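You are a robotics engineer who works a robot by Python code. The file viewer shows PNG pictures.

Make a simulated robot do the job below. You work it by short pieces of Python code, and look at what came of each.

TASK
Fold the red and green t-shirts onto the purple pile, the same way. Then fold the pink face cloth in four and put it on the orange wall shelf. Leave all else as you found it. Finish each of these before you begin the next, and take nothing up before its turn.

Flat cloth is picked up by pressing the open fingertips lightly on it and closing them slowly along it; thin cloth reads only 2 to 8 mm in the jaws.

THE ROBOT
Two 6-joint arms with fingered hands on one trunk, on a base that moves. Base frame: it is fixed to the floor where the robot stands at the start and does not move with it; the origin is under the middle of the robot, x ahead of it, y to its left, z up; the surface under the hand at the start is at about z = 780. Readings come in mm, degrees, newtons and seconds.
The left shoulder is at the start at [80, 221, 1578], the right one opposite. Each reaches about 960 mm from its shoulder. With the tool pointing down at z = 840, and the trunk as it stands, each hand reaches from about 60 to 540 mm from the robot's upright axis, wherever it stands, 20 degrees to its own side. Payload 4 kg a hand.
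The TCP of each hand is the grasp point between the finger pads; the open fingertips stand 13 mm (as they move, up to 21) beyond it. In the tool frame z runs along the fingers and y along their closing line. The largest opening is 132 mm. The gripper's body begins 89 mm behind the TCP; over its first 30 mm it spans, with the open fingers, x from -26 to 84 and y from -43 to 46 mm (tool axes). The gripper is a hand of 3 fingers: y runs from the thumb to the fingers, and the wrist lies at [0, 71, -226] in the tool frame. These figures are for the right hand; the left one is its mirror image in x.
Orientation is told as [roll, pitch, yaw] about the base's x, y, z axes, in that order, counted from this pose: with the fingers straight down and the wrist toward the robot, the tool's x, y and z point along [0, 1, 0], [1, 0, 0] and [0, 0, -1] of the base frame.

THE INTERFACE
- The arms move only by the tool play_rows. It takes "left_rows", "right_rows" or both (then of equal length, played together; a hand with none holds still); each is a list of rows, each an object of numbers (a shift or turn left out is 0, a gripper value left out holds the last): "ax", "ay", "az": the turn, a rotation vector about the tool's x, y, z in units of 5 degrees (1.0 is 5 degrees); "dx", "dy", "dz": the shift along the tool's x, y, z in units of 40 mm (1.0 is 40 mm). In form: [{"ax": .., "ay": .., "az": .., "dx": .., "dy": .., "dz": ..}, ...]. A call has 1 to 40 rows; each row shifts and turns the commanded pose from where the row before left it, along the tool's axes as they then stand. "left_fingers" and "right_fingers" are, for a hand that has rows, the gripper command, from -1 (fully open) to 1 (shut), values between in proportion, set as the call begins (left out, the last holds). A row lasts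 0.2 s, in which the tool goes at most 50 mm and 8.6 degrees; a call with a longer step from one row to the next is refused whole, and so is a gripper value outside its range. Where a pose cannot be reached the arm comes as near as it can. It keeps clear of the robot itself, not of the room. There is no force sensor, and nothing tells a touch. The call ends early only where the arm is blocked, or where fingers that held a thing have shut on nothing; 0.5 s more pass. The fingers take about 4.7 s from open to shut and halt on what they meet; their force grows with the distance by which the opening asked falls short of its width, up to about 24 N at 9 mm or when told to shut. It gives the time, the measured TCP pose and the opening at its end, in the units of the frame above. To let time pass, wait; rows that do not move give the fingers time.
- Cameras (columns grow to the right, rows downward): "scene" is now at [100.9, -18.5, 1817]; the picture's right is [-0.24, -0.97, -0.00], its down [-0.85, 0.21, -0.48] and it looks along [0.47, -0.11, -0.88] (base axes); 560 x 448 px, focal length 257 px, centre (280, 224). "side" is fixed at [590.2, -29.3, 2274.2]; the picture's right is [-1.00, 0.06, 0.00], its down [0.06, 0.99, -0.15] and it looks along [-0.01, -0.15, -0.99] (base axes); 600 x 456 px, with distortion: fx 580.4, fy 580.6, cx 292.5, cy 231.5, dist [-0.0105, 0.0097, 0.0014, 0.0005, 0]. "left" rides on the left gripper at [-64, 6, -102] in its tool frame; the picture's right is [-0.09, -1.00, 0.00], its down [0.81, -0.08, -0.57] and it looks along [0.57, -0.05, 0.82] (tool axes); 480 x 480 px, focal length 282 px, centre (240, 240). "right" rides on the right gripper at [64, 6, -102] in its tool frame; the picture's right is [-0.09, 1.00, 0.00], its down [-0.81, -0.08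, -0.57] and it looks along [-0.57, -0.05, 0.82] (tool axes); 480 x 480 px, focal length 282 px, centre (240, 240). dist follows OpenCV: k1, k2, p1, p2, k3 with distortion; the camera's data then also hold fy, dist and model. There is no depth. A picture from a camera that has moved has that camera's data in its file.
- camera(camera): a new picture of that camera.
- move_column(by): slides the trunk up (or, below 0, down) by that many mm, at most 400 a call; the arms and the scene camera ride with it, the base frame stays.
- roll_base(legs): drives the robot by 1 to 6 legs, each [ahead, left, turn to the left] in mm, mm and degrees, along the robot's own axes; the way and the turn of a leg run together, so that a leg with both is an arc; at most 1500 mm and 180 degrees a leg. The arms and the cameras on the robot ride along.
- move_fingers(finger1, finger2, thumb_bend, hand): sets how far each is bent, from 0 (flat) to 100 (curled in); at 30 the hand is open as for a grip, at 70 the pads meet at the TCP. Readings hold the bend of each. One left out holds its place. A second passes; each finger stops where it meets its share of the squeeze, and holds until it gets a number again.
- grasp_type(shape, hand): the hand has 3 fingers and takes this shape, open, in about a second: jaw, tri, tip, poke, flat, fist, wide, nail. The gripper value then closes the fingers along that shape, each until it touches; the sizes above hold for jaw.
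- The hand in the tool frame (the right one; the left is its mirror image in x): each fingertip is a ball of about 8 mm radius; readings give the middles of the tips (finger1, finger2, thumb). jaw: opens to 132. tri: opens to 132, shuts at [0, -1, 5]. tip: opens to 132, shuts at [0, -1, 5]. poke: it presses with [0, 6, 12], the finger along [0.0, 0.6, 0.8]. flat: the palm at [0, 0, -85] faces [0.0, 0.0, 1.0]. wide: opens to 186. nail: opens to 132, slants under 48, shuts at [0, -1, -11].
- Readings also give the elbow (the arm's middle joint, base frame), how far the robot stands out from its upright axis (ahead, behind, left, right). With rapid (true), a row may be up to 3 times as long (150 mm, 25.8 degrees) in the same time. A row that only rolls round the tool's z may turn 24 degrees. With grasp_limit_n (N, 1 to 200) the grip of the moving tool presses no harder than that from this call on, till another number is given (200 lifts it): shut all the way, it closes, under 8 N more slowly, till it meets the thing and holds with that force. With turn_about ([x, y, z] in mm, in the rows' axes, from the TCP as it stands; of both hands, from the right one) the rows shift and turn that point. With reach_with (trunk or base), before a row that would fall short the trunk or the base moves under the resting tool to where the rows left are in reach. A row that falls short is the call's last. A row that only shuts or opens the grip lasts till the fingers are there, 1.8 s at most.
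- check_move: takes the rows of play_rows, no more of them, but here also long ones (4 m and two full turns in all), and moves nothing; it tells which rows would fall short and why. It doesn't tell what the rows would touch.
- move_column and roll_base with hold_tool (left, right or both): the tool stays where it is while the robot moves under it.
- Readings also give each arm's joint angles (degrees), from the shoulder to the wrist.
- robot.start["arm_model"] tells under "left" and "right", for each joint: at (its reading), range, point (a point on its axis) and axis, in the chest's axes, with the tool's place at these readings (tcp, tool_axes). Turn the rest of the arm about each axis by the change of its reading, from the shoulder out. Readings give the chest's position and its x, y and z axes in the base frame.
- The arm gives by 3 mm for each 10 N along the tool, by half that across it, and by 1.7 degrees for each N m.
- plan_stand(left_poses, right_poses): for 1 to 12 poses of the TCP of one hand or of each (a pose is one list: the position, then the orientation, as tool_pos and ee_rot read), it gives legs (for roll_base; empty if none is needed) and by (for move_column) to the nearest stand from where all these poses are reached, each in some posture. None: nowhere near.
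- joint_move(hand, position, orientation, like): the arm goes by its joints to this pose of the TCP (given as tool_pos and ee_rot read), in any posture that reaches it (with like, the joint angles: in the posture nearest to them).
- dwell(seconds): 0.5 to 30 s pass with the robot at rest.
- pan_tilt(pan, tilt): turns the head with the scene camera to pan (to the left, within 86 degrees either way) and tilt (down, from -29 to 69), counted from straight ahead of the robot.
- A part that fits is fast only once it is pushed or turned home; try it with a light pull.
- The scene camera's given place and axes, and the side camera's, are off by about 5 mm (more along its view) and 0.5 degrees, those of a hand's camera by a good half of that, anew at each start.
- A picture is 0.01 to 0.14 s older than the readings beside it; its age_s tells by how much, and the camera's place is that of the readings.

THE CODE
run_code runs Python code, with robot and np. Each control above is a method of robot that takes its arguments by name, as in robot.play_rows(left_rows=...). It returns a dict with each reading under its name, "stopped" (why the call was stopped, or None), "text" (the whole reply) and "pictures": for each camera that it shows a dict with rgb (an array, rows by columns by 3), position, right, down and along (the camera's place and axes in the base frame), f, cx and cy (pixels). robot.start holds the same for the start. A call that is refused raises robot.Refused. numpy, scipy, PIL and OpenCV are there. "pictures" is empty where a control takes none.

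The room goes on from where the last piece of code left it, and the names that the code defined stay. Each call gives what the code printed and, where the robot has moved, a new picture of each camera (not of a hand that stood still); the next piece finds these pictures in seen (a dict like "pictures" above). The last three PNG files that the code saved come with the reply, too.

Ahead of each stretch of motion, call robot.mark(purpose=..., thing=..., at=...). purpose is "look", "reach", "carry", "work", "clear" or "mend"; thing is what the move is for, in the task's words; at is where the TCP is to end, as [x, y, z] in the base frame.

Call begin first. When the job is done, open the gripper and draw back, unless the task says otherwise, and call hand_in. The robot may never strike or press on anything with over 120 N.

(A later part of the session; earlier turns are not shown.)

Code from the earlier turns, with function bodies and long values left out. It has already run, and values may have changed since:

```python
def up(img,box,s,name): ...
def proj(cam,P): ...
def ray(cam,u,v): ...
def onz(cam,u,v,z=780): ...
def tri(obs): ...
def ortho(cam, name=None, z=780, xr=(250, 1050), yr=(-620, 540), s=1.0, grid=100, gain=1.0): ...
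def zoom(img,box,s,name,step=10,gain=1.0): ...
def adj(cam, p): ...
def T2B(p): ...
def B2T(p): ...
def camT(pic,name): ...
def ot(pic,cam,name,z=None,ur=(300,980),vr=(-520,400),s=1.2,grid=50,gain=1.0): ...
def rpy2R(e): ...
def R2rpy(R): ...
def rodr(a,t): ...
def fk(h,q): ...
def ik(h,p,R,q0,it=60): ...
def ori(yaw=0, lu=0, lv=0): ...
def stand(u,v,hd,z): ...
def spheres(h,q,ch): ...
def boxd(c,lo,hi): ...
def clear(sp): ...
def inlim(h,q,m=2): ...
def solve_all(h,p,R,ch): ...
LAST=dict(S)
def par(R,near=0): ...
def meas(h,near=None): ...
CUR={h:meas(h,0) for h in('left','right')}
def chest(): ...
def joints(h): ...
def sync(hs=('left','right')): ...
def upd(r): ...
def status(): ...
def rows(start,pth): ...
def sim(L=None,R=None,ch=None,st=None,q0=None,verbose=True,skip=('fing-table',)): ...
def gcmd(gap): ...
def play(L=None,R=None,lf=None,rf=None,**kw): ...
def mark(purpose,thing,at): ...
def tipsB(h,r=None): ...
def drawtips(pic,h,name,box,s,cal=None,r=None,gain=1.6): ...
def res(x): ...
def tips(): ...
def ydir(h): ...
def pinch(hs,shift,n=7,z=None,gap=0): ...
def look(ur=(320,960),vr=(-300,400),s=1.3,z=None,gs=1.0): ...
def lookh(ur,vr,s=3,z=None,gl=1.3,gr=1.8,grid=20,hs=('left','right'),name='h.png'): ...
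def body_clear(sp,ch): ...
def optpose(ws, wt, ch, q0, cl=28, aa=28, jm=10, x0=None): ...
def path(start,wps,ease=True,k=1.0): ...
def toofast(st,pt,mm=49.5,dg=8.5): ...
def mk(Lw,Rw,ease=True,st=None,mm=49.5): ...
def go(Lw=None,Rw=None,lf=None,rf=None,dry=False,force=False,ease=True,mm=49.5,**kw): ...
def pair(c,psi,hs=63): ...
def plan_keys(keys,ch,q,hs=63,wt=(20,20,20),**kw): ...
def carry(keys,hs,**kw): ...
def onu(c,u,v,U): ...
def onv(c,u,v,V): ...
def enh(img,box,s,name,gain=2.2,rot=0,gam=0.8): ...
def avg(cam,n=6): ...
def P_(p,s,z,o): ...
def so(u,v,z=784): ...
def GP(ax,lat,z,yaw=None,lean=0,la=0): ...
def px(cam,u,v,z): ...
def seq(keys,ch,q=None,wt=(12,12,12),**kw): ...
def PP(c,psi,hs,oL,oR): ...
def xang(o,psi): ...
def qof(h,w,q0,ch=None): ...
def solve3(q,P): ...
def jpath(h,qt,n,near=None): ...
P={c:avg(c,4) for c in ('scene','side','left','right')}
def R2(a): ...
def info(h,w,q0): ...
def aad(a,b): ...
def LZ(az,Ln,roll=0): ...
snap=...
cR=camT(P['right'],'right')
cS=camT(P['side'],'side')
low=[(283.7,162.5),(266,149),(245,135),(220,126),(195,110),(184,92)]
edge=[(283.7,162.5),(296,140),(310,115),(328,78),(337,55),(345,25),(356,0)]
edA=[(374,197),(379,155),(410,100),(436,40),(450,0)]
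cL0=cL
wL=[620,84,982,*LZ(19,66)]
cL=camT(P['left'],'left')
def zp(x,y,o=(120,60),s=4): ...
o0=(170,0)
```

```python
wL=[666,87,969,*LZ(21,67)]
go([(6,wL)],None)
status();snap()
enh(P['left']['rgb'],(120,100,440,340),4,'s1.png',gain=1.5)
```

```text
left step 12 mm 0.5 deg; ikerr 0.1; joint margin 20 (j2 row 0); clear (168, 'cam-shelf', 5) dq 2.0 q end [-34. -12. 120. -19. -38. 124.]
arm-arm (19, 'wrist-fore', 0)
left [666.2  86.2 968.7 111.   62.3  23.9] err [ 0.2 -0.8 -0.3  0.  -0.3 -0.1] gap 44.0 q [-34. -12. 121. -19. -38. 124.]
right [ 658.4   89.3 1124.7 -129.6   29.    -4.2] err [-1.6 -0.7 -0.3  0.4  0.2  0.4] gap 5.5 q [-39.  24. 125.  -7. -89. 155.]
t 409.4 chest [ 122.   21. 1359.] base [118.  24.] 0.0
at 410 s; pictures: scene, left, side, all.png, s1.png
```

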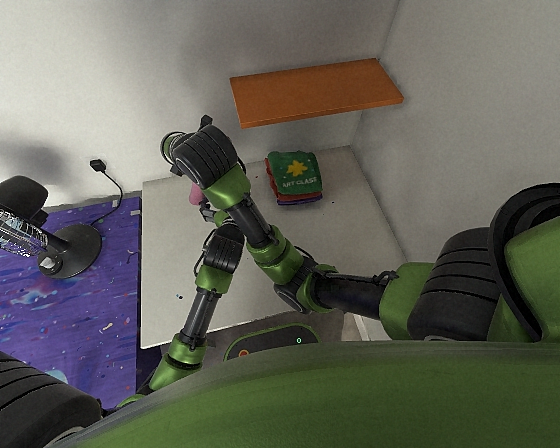

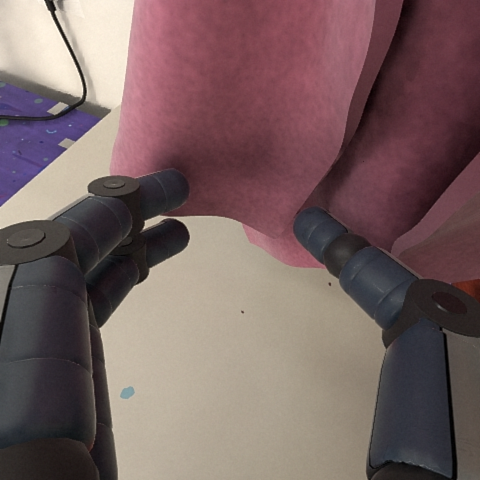

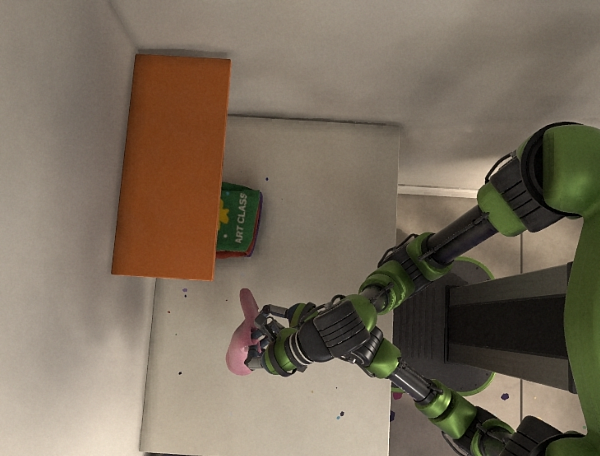

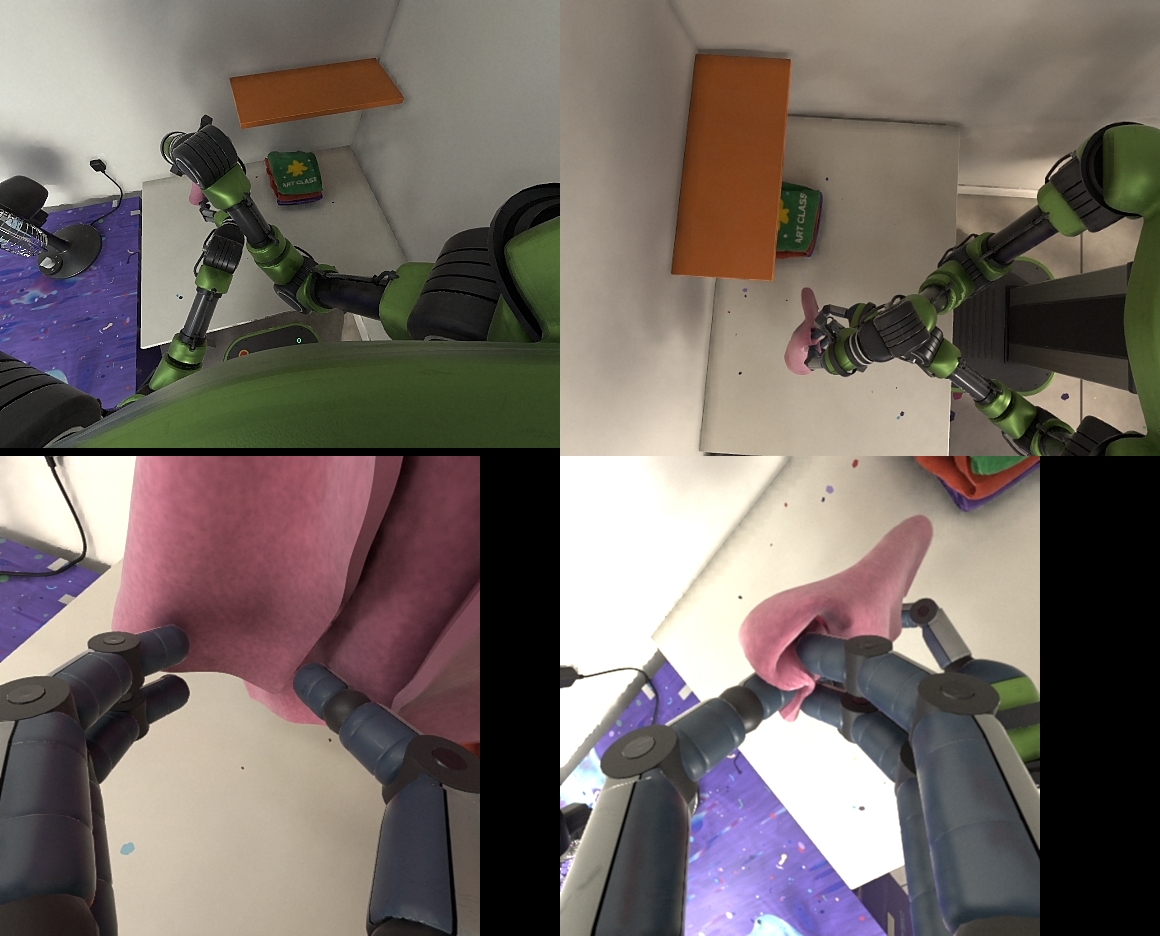

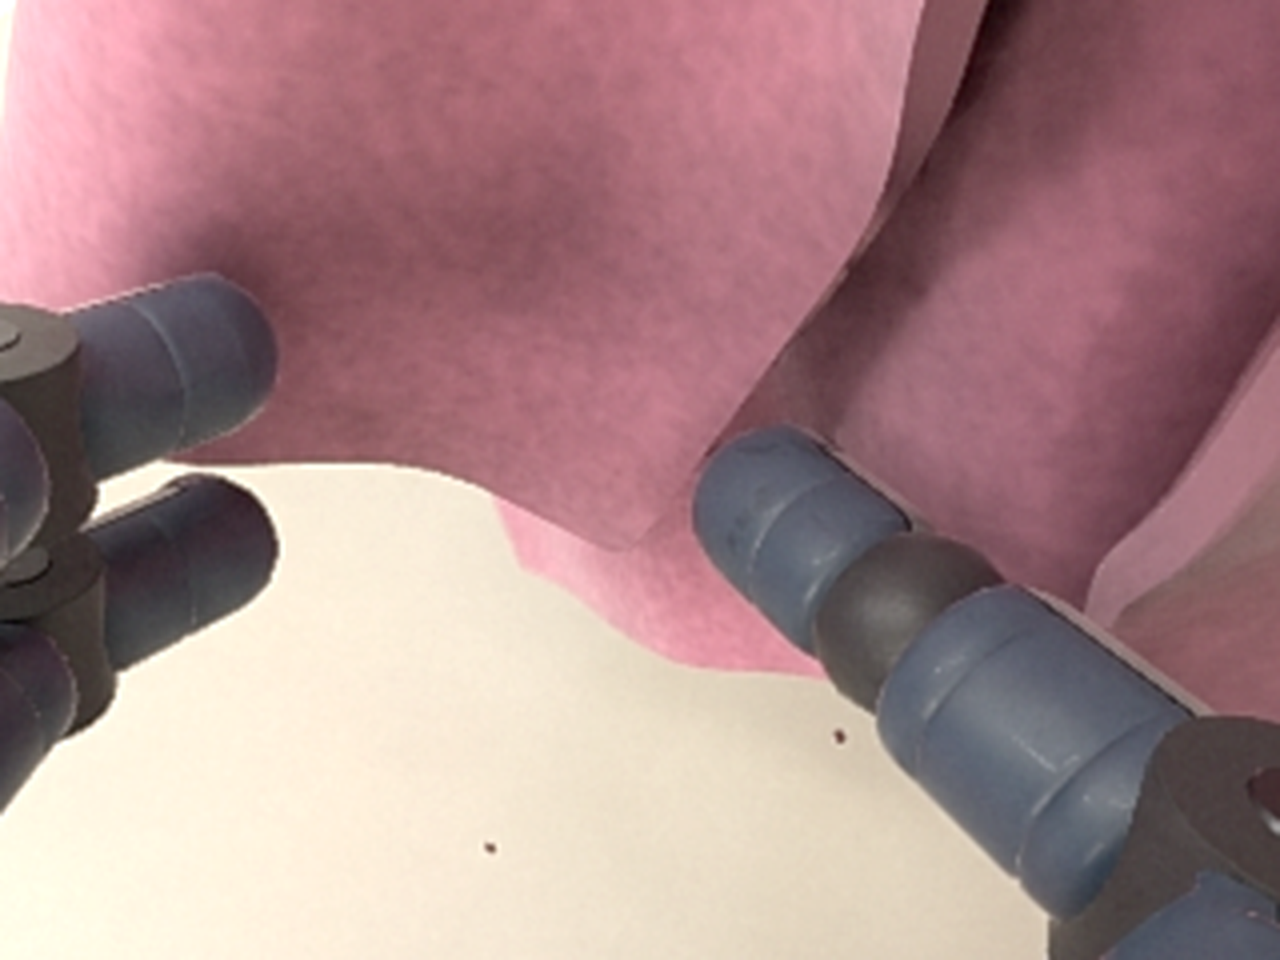

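```python
cL=camT(P['left'],'left');cR=camT(P['right'],'right');cS=camT(P['side'],'side')
o=(120,100)
def tipw(h):
    R=ori(*CUR[h][3:]);return np.array([meas(h)[:3]+R@np.array(t) for t in LAST[h+'_fingertips']])
print(np.round(tipw('left')))
for z in(940,945,950):print(z,[np.round(onz(cL,*zp(*p,o),z)[:2]).tolist() for p in[(622,550),(500,497),(400,465),(180,460)]])
for U in(660,670,680,690):print(U,[np.round(onu(cL,*zp(*p,o),U)[1:]).tolist() for p in[(622,550),(710,445),(850,265),(890,170),(920,0)]])
enh(P['right']['rgb'],(160,40,440,290),4,'s3.png',gain=1.8)
enh(P['side']['rgb'],(210,275,320,385),8,'s2.png',gain=1.4)
for p in[(247,289),(245,320),(226,352),(240,376),(250,374)]:print(p,np.round(onz(cS,*p,955)))
```

```text
[[665. 117. 978.]
 [656. 114. 956.]
 [681.  59. 967.]]
940 [[687.0, 72.0], [687.0, 90.0], [686.0, 105.0], [674.0, 132.0]]
945 [[683.0, 72.0], [684.0, 89.0], [683.0, 104.0], [671.0, 130.0]]
950 [[680.0, 72.0], [681.0, 89.0], [680.0, 102.0], [668.0, 127.0]]
660 [[71.0, 980.0], [67.0, 998.0], [63.0, 1019.0], [64.0, 1026.0], [66.0, 1036.0]]
670 [[71.0, 965.0], [67.0, 986.0], [63.0, 1011.0], [63.0, 1019.0], [66.0, 1030.0]]
680 [[72.0, 950.0], [67.0, 975.0], [62.0, 1002.0], [62.0, 1012.0], [65.0, 1025.0]]
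690 [[72.0, 935.0], [67.0, 963.0], [61.0, 994.0], [62.0, 1005.0], [65.0, 1019.0]]
(247, 289) [698. -21. 955.]
(245, 320) [697.  49. 955.]
(226, 352) [735. 122. 955.]
(240, 376) [700. 172. 955.]
(250, 374) [678. 167. 955.]
at 410 s; pictures: s3.png, s2.png
```

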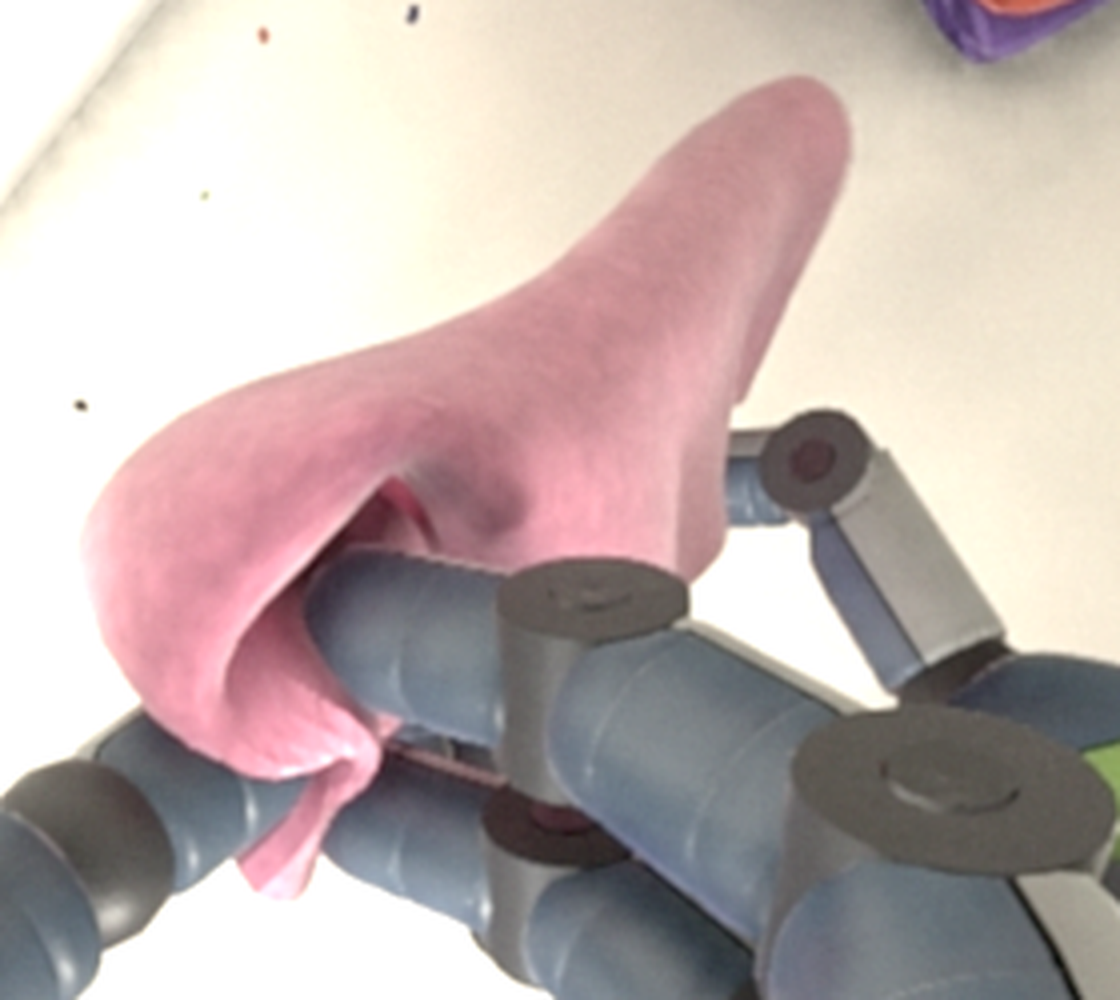

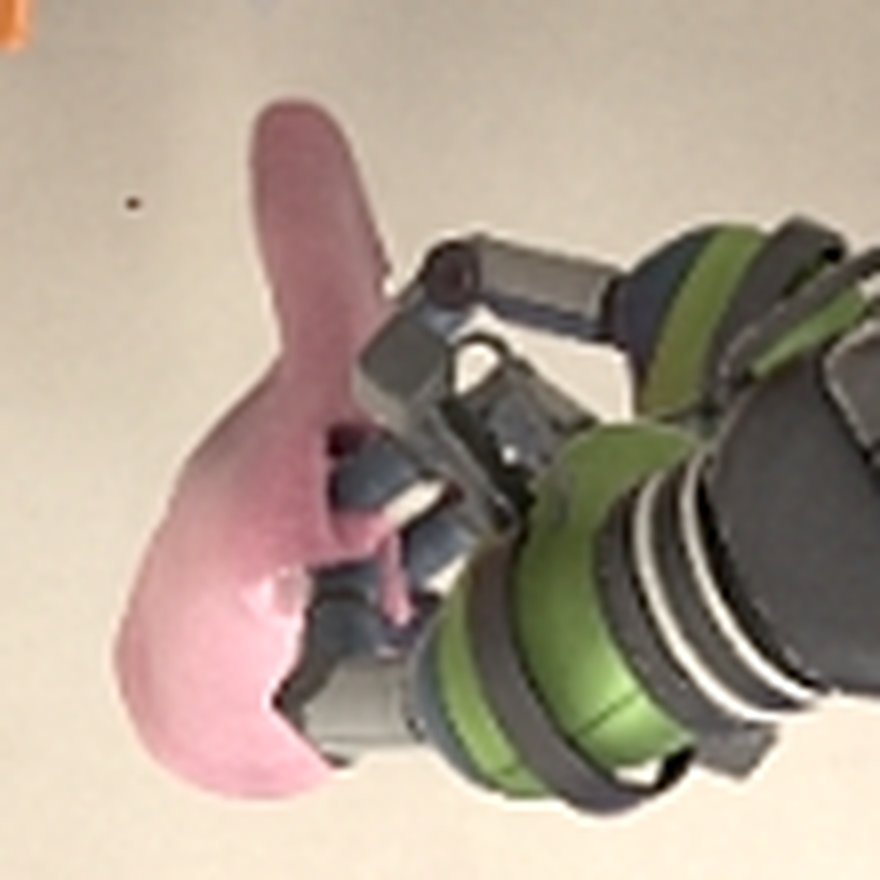

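```python
print(LAST['left_bend'])
upd(robot.move_fingers(finger1=32,finger2=32,hand='left'))
status();tips();snap()
cL=camT(P['left'],'left')
enh(P['left']['rgb'],(120,100,440,340),4,'s1.png',gain=1.5)
print(np.round(tipw('left')))
```

```text
[57.0, 57.0, 56.0]
left [666.   86.  969.  111.   62.3  23.9] err [-0.  -1.  -0.   0.  -0.3 -0.1] gap 84.7 q [-34. -12. 121. -19. -38. 124.]
right [ 658.4   89.4 1124.7 -129.6   29.    -4.2] err [-1.6 -0.6 -0.3  0.4  0.2  0.4] gap 5.5 q [-39.  24. 125.  -7. -89. 155.]
t 411.3 chest [ 122.   21. 1359.] base [118.  24.] 0.0
left [[-11.8, 67.8, 6.0], [12.4, 67.2, 6.4], [-0.1, -31.1, 4.0]] [34.0, 34.0, 56.0]
right [[11.7, 7.1, 3.0], [-11.6, 6.2, 3.5], [0.2, -9.1, 1.9]] [71.0, 71.0, 68.0]
[[651. 153. 978.]
 [643. 149. 955.]
 [681.  58. 968.]]
at 412 s; pictures: scene, left, side, all.png, s1.png
```

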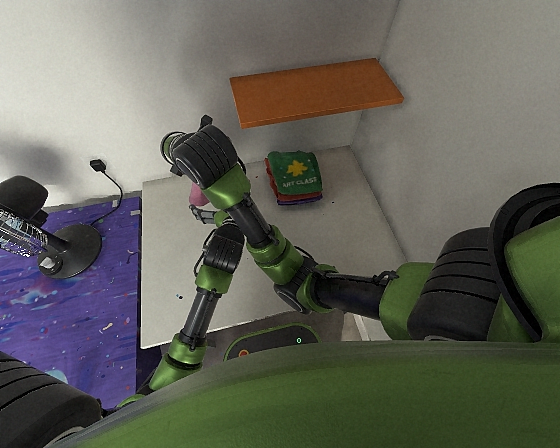

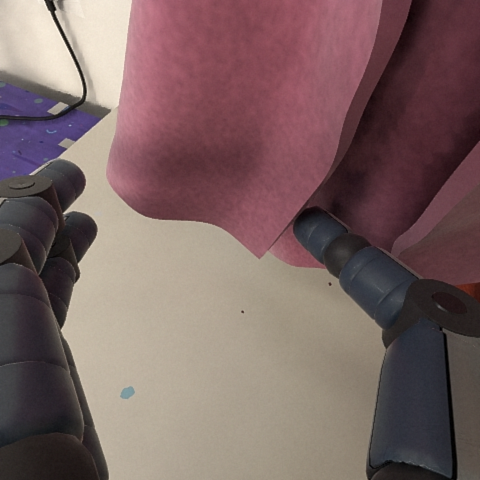

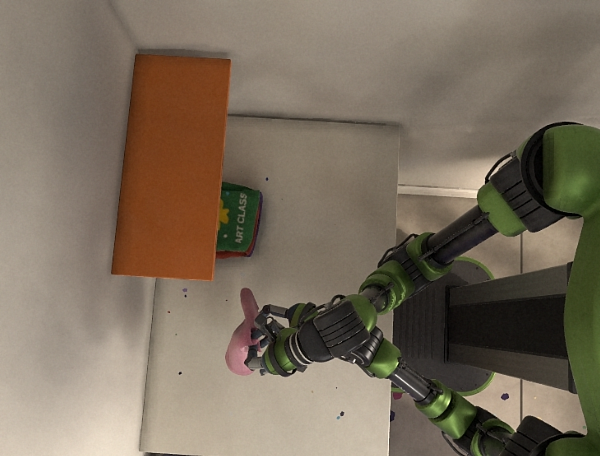

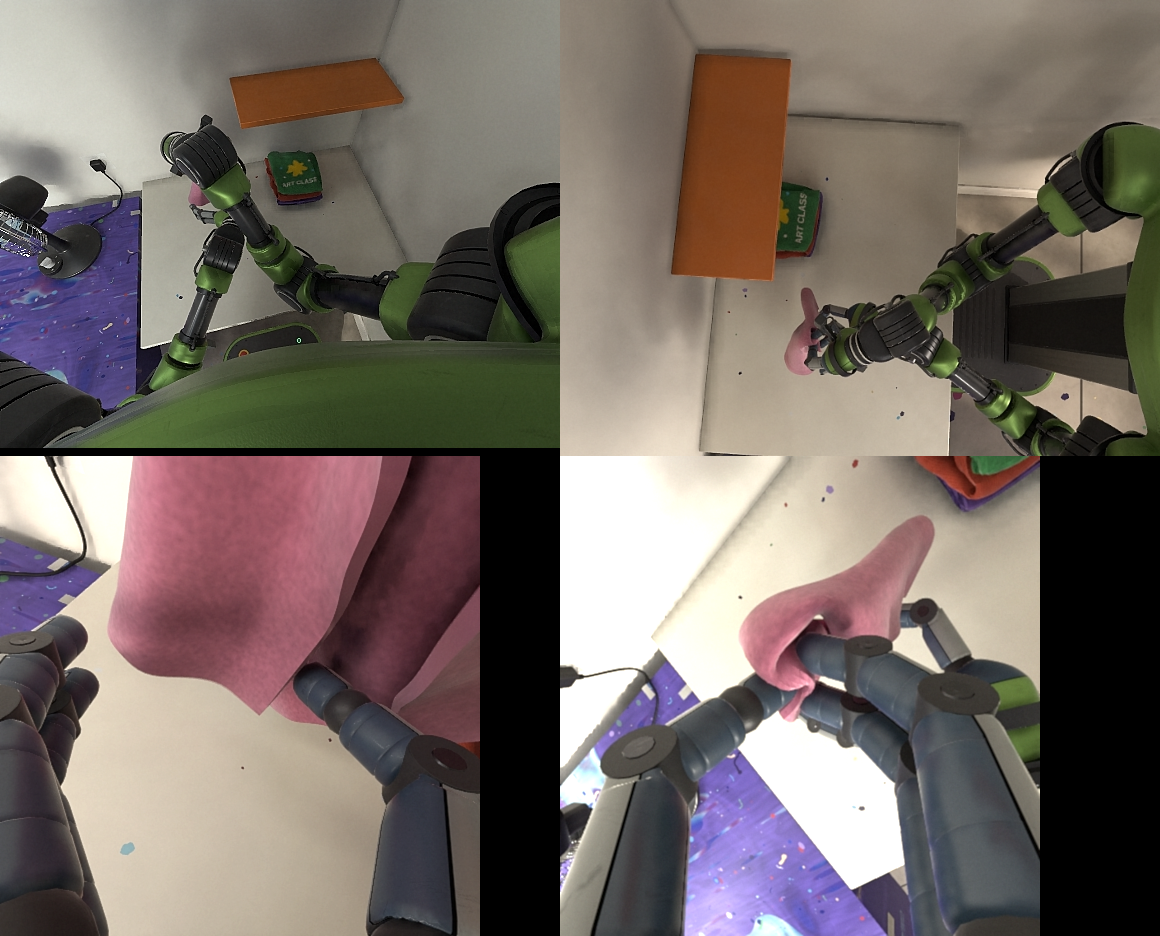

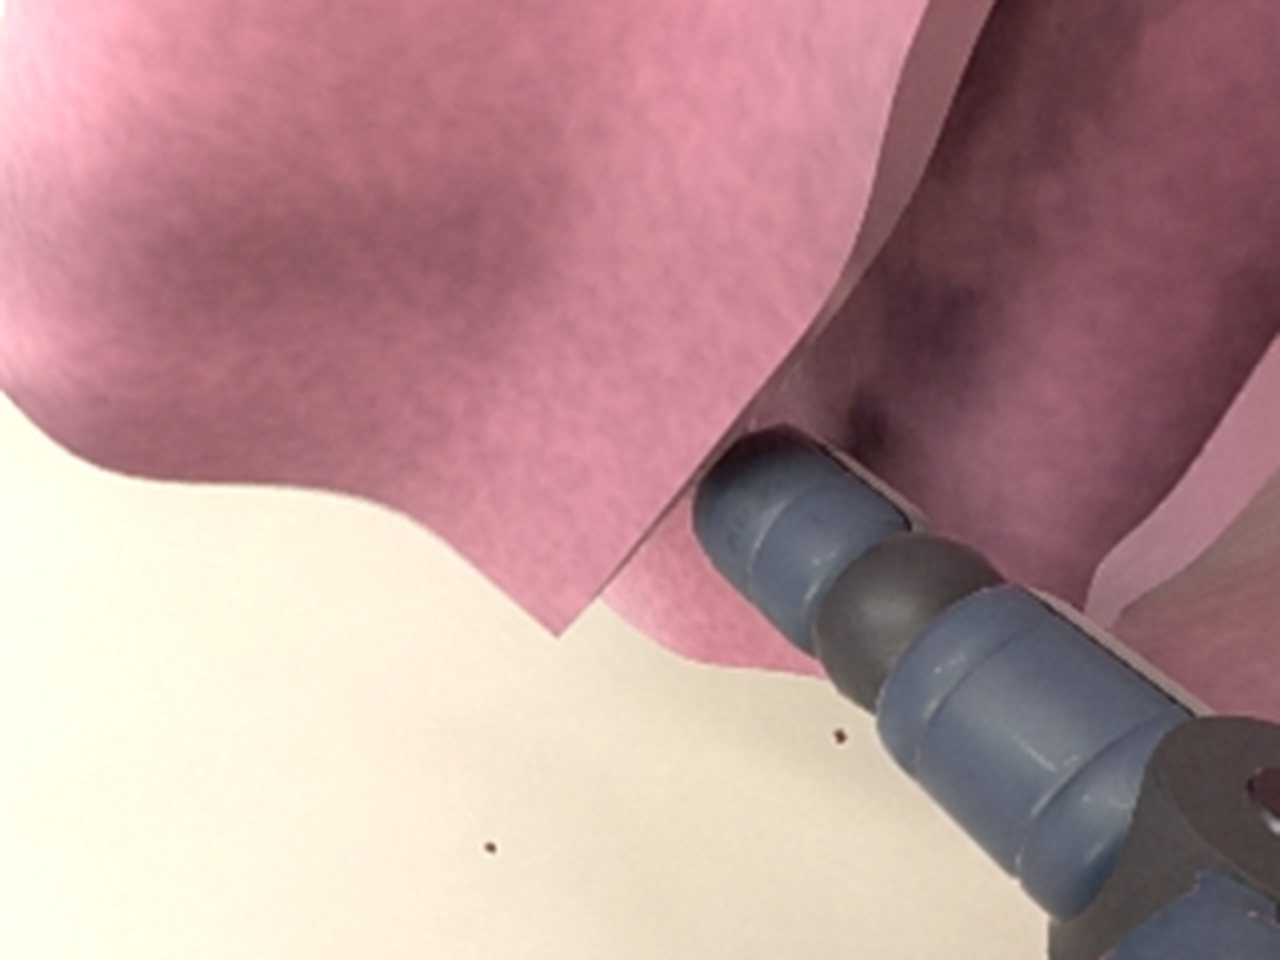

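```python
for z in(940,945,950):print(z,[np.round(onz(cL,*zp(*p,o),z)[:2]).tolist() for p in[(557,638),(410,518),(300,485),(120,475)]])
wL=[679,101,968,*LZ(23,67)]
mark('reach','second corner of the pink face cloth',wL)
go([(2,[676,91,968.5]),(2,wL)],None)
upd(robot.move_fingers(thumb_bend=68,hand='left'))
status();tips();snap()
cL=camT(P['left'],'left')
enh(P['left']['rgb'],(120,100,440,340),4,'s1.png',gain=1.5)
print(np.round(tipw('left')))
```

```text
940 [[670.0, 75.0], [679.0, 100.0], [677.0, 116.0], [668.0, 138.0]]
945 [[668.0, 75.0], [676.0, 99.0], [674.0, 114.0], [665.0, 135.0]]
950 [[665.0, 75.0], [673.0, 97.0], [671.0, 112.0], [663.0, 132.0]]
left step 6 mm 1.0 deg; ikerr 0.1; joint margin 27 (j2 row 0); clear (162, 'cam-shelf', 1) dq 1.0 q end [-31. -10. 119. -19. -38. 124.]
arm-arm (32, 'wrist-fore', 0)
left [679.1  99.7 968.1 112.7  61.5  26.3] err [ 0.1 -1.3  0.1 -0.3 -0.2  0.1] gap 68.8 q [-31. -11. 119. -19. -38. 124.]
right [ 658.4   89.4 1124.7 -129.6   29.    -4.2] err [-1.6 -0.6 -0.3  0.4  0.2  0.4] gap 5.5 q [-39.  24. 125.  -7. -89. 155.]
t 414.2 chest [ 122.   21. 1359.] base [118.  24.] 0.0
left [[-11.9, 70.8, 4.9], [12.7, 70.6, 4.5], [0.0, -11.6, 4.1]] [32.0, 32.0, 68.0]
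right [[11.7, 7.1, 3.0], [-11.6, 6.2, 3.5], [0.2, -9.1, 1.9]] [71.0, 71.0, 68.0]
[[660. 168. 977.]
 [651. 164. 955.]
 [687.  91. 966.]]
at 415 s; pictures: scene, left, side, all.png, s1.png
```

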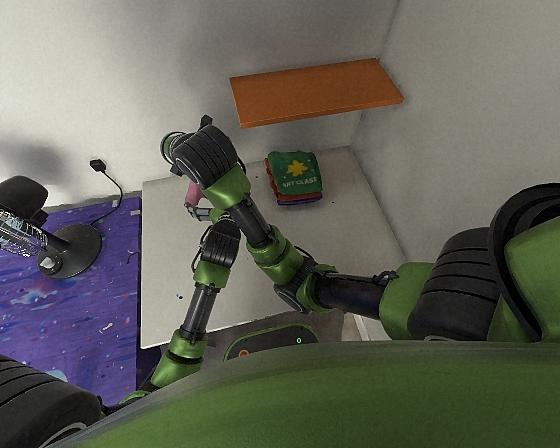

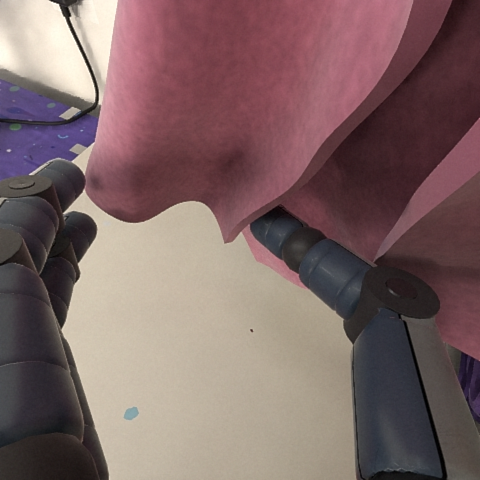

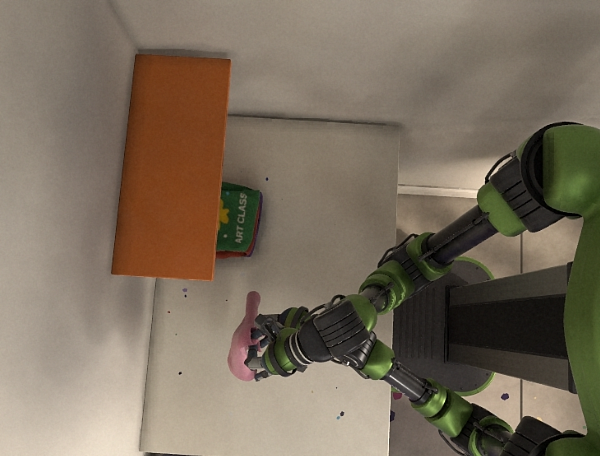

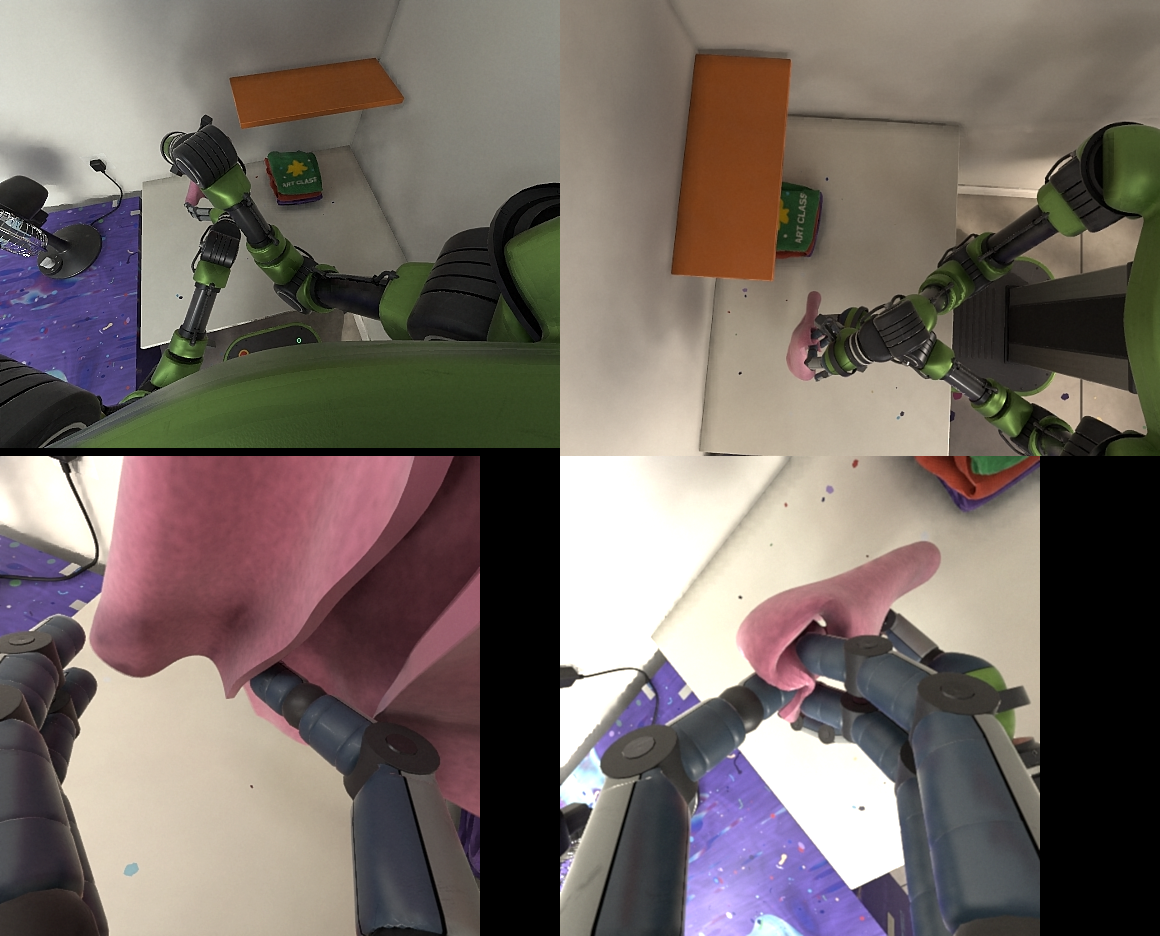

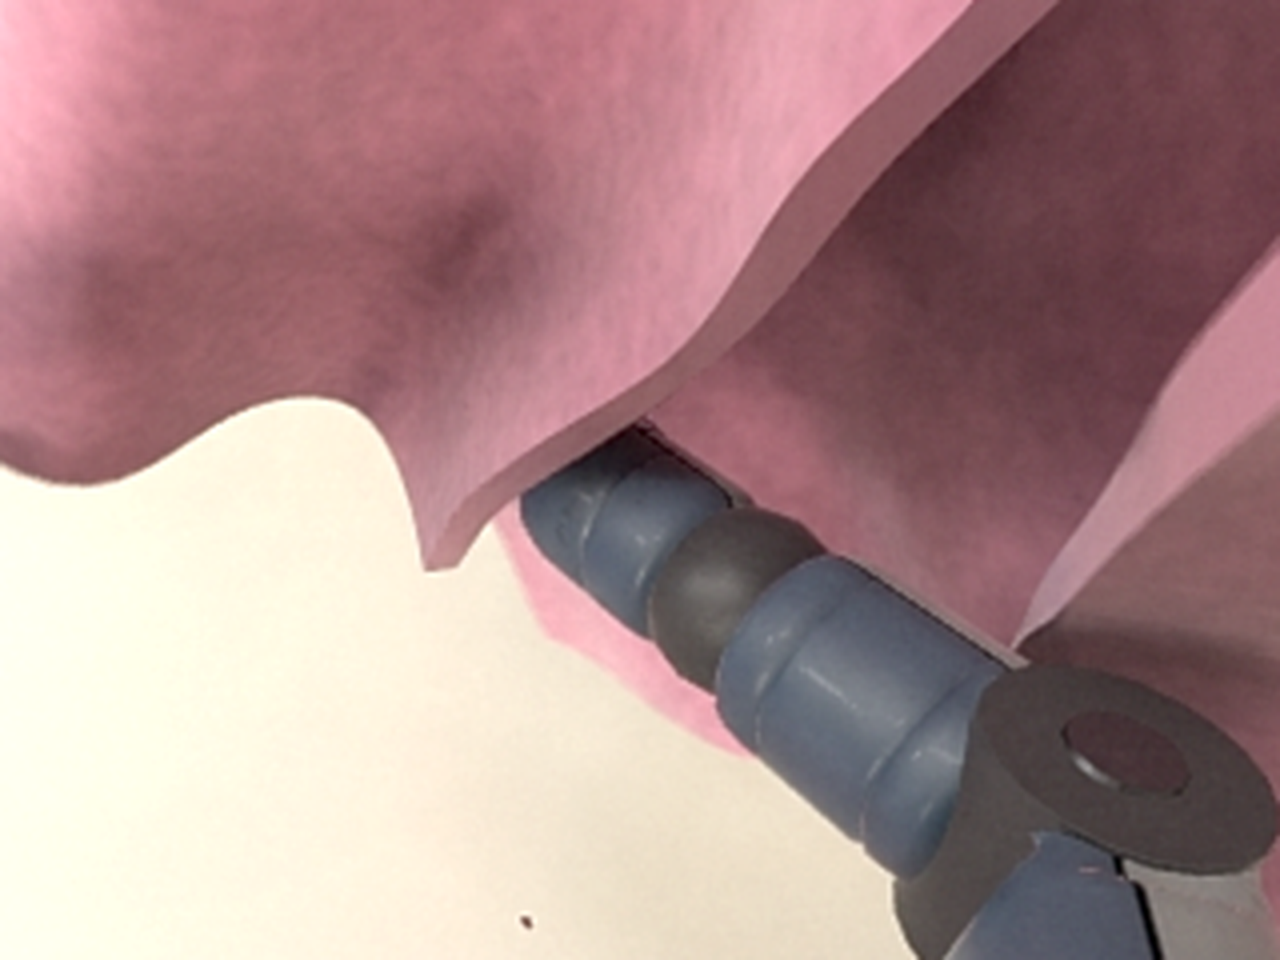

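```python
def totool(h,p): return ori(*CUR[h][3:]).T@(np.array(p)-meas(h)[:3])
pts=[(438,570),(400,450),(310,395),(200,440),(80,485),(0,460),(-120,380)]
for z in(942,950,958):print(z,[np.round(onz(cL,*zp(*p,o),z)[:2]).tolist() for p in pts])
for z in(942,950,958):print(z,[np.round(totool('left',onz(cL,*zp(*p,o),z))).tolist() for p in pts])
for p in[(480,510),(560,450),(640,400),(700,350),(800,200)]:print(p,[np.round(totool('left',onu(cL,*zp(*p,o),U))).tolist() for U in(665,675,685)])
cS=camT(P['side'],'side')
enh(P['side']['rgb'],(210,280,320,390),8,'s2.png',gain=1.4)
enh(P['scene']['rgb'],(165,165,245,245),10,'s3.png',gain=1.6)
for p in[(252,292),(228,358),(240,381),(250,380)]:print(p,np.round(onz(cS,*p,955)))
```

```text
942 [[684.0, 107.0], [699.0, 120.0], [702.0, 135.0], [688.0, 144.0], [674.0, 154.0], [672.0, 165.0], [676.0, 188.0]]
950 [[680.0, 105.0], [694.0, 117.0], [696.0, 132.0], [683.0, 140.0], [670.0, 149.0], [669.0, 160.0], [672.0, 181.0]]
958 [[675.0, 103.0], [688.0, 114.0], [690.0, 128.0], [678.0, 136.0], [666.0, 144.0], [665.0, 154.0], [668.0, 174.0]]
942 [[21.0, 4.0, 17.0], [14.0, 11.0, 34.0], [10.0, 24.0, 42.0], [14.0, 38.0, 33.0], [18.0, 52.0, 25.0], [16.0, 63.0, 28.0], [12.0, 82.0, 39.0]]
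950 [[16.0, 4.0, 9.0], [9.0, 10.0, 26.0], [6.0, 23.0, 33.0], [9.0, 36.0, 25.0], [12.0, 49.0, 17.0], [11.0, 59.0, 20.0], [7.0, 77.0, 30.0]]
958 [[10.0, 5.0, 2.0], [4.0, 10.0, 17.0], [1.0, 22.0, 24.0], [4.0, 34.0, 16.0], [7.0, 46.0, 9.0], [6.0, 56.0, 12.0], [2.0, 72.0, 21.0]]
(480, 510) [[-13.0, 2.0, -22.0], [-3.0, 1.0, -6.0], [7.0, 0.0, 10.0]]
(560, 450) [[-23.0, -3.0, -28.0], [-15.0, -5.0, -14.0], [-7.0, -7.0, 1.0]]
(640, 400) [[-30.0, -8.0, -33.0], [-24.0, -10.0, -20.0], [-17.0, -13.0, -6.0]]
(700, 350) [[-36.0, -10.0, -36.0], [-30.0, -13.0, -24.0], [-24.0, -16.0, -11.0]]
(800, 200) [[-47.0, -12.0, -42.0], [-44.0, -16.0, -31.0], [-40.0, -19.0, -19.0]]
(252, 292) [686. -15. 955.]
(228, 358) [729. 135. 955.]
(240, 381) [699. 183. 955.]
(250, 380) [677. 180. 955.]
at 415 s; pictures: s2.png, s3.png
```

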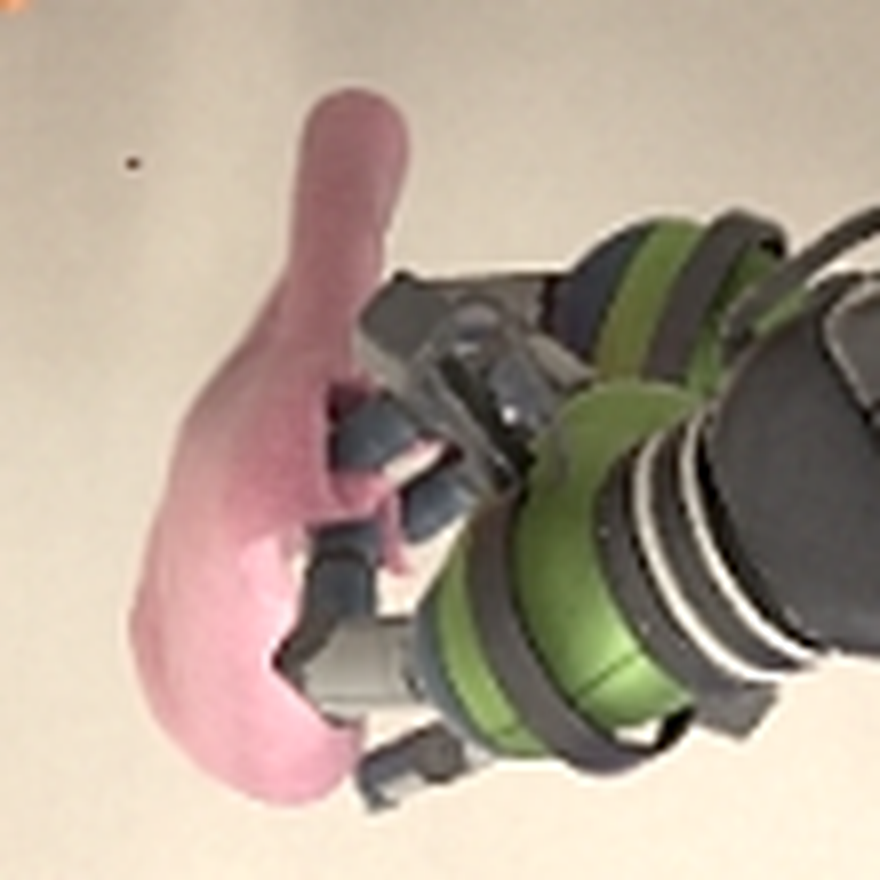

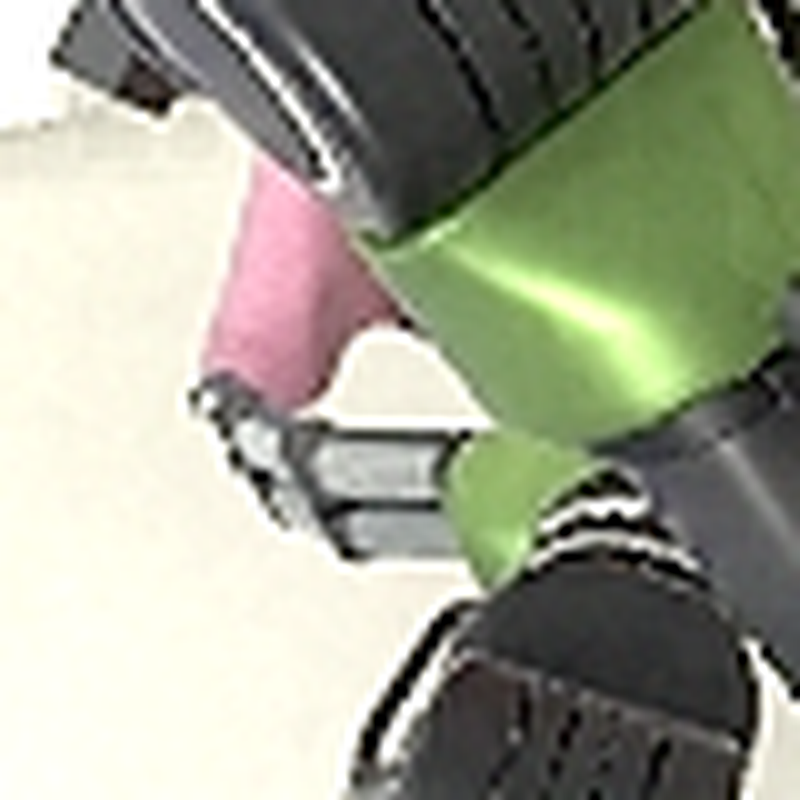

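```python
wL=[684,105,981,*LZ(21,68)]
go([(4,wL)],None)
status();snap()
cL=camT(P['left'],'left')
enh(P['left']['rgb'],(120,100,440,340),4,'s1.png',gain=1.5)
print(np.round(tipw('left')))
```

```text
left step 5 mm 0.8 deg; ikerr 0.1; joint margin 27 (j2 row 3); clear (161, 'cam-shelf', 2) dq 2.0 q end [-29. -10. 120. -12. -38. 117.]
arm-arm (40, 'cam-fing', 3)
left [684.4 103.7 980.6 110.8  63.2  24.2] err [ 0.4 -1.3 -0.4 -0.2 -0.3 -0.1] gap 68.8 q [-29. -11. 121. -12. -38. 117.]
right [ 658.4   89.4 1124.7 -129.6   29.    -4.2] err [-1.6 -0.6 -0.3  0.4  0.2  0.4] gap 5.5 q [-39.  24. 125.  -7. -89. 155.]
t 417.0 chest [ 122.   21. 1359.] base [118.  24.] 0.0
[[667. 173. 990.]
 [659. 169. 967.]
 [692.  94. 979.]]
at 418 s; pictures: scene, left, side, all.png, s1.png
```

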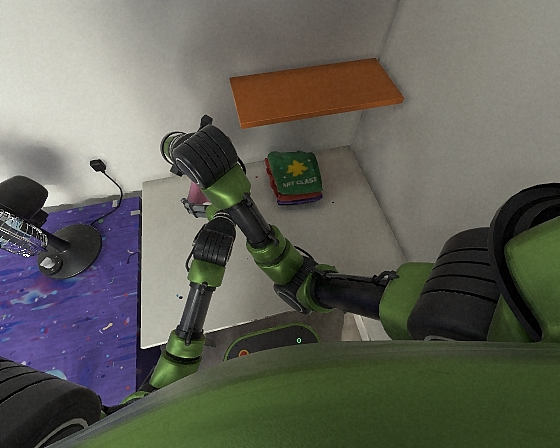

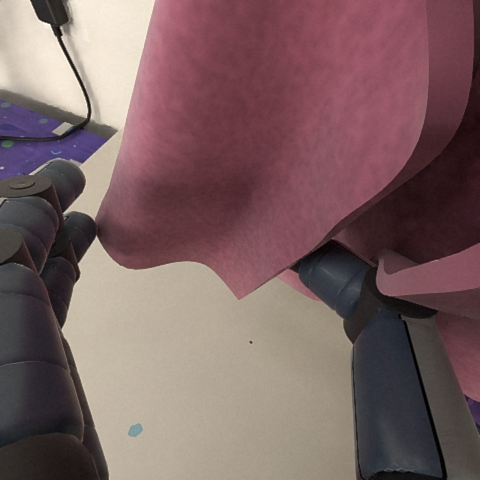

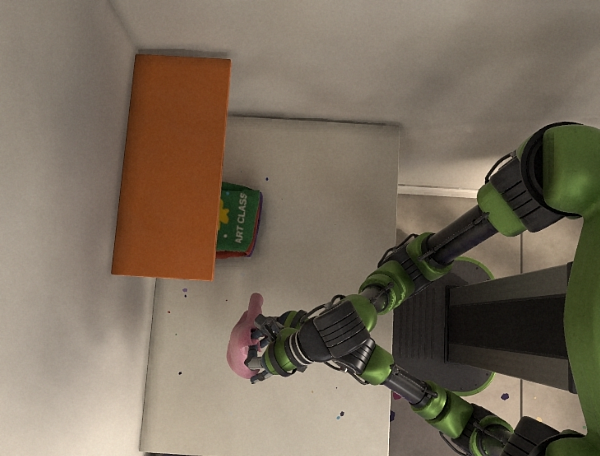

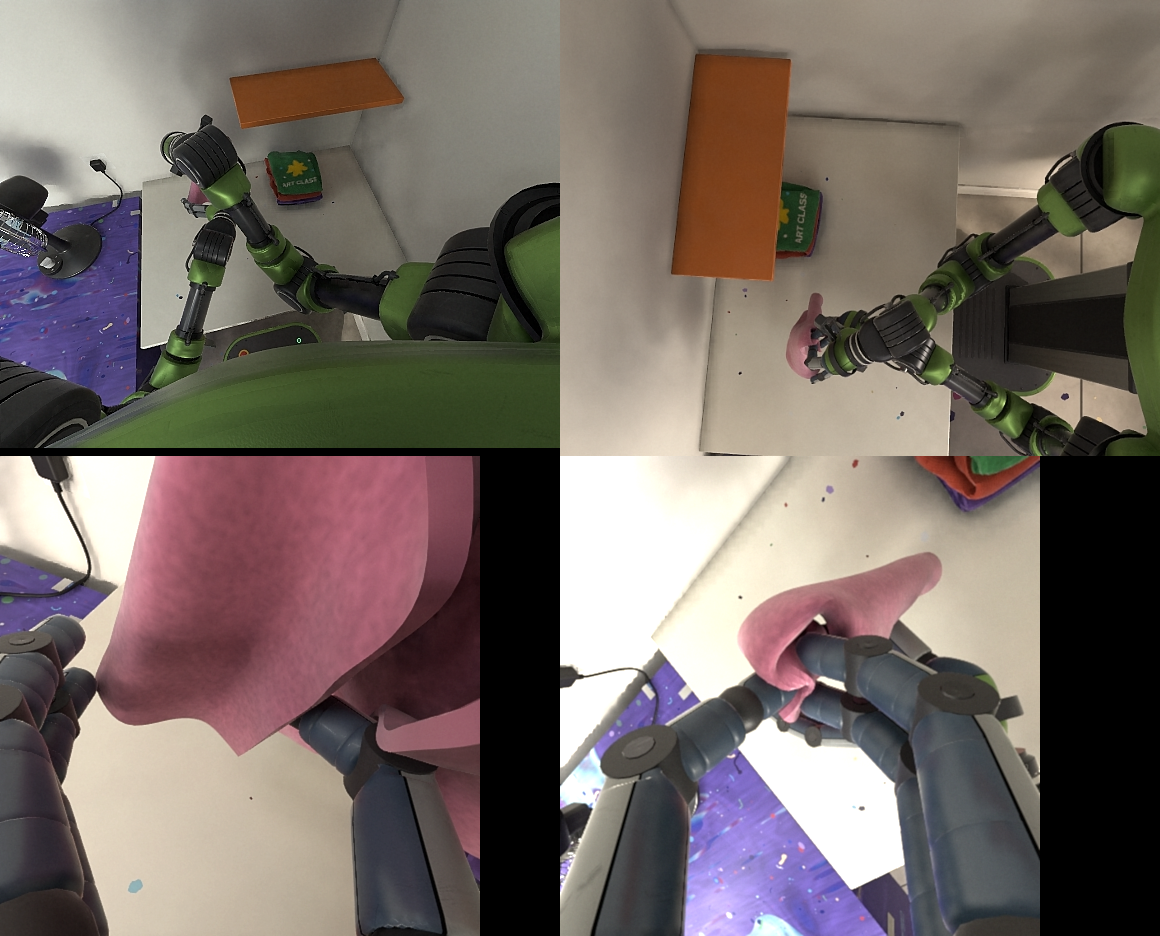

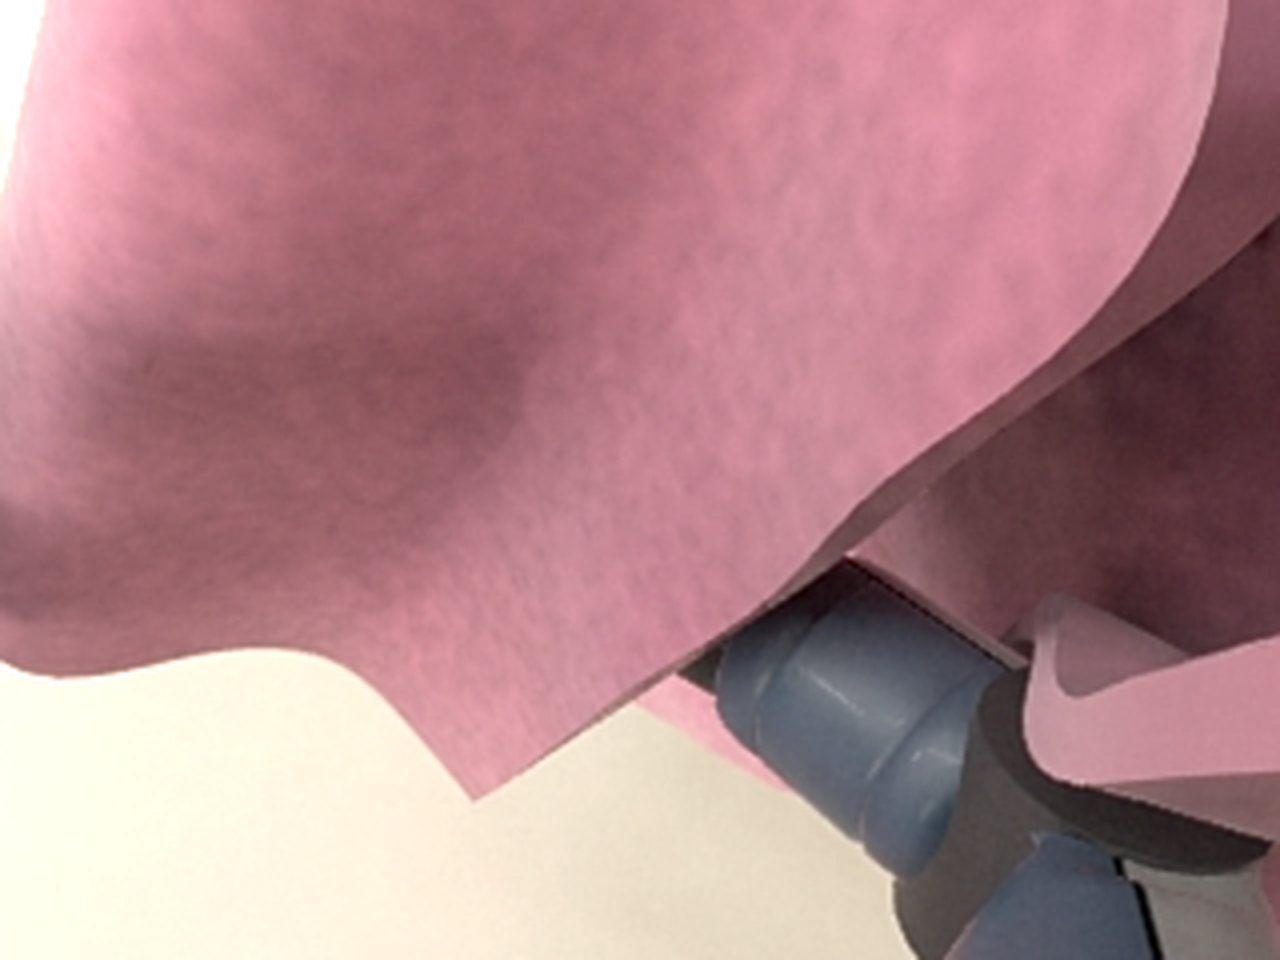

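```python
pts=[(475,800),(380,690),(270,648),(60,680),(-40,640),(-90,520)]
for z in(942,950,958,966):print(z,[np.round(onz(cL,*zp(*p,o),z)[:2]).tolist() for p in pts])
for z in(942,950,958,966):print(z,[np.round(totool('left',onz(cL,*zp(*p,o),z))).tolist() for p in pts])
for p in[(620,705),(750,620),(860,510),(1100,320)]:print(p,[np.round(totool('left',onu(cL,*zp(*p,o),U))).tolist() for U in(655,665,675)])
cS=camT(P['side'],'side');cE=camT(P['scene'],'scene')
enh(P['side']['rgb'],(210,280,320,390),8,'s2.png',gain=1.4)
enh(P['scene']['rgb'],(165,165,245,245),10,'s3.png',gain=1.6)
```

```text
942 [[669.0, 95.0], [677.0, 112.0], [677.0, 128.0], [661.0, 150.0], [660.0, 165.0], [673.0, 183.0]]
950 [[666.0, 94.0], [674.0, 111.0], [673.0, 126.0], [658.0, 147.0], [658.0, 161.0], [670.0, 177.0]]
958 [[663.0, 94.0], [670.0, 109.0], [670.0, 123.0], [656.0, 143.0], [655.0, 156.0], [667.0, 171.0]]
966 [[660.0, 93.0], [667.0, 107.0], [666.0, 121.0], [653.0, 139.0], [653.0, 151.0], [663.0, 166.0]]
942 [[42.0, -2.0, -2.0], [37.0, 11.0, 11.0], [35.0, 26.0, 16.0], [38.0, 52.0, 10.0], [36.0, 66.0, 14.0], [29.0, 78.0, 31.0]]
950 [[36.0, -2.0, -8.0], [31.0, 10.0, 5.0], [29.0, 25.0, 9.0], [32.0, 49.0, 3.0], [30.0, 63.0, 7.0], [24.0, 74.0, 23.0]]
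958 [[30.0, -1.0, -14.0], [25.0, 10.0, -2.0], [23.0, 24.0, 2.0], [26.0, 47.0, -3.0], [24.0, 59.0, 1.0], [18.0, 69.0, 16.0]]
966 [[24.0, -1.0, -19.0], [19.0, 10.0, -8.0], [18.0, 22.0, -5.0], [20.0, 44.0, -10.0], [18.0, 55.0, -6.0], [13.0, 65.0, 8.0]]
(620, 705) [[-11.0, -8.0, -42.0], [3.0, -12.0, -26.0], [17.0, -16.0, -11.0]]
(750, 620) [[-25.0, -13.0, -50.0], [-15.0, -18.0, -36.0], [-4.0, -23.0, -22.0]]
(860, 510) [[-37.0, -15.0, -55.0], [-29.0, -20.0, -42.0], [-22.0, -26.0, -30.0]]
(1100, 320) [[-50.0, -18.0, -61.0], [-46.0, -25.0, -51.0], [-42.0, -31.0, -40.0]]
at 418 s; pictures: s2.png, s3.png
```

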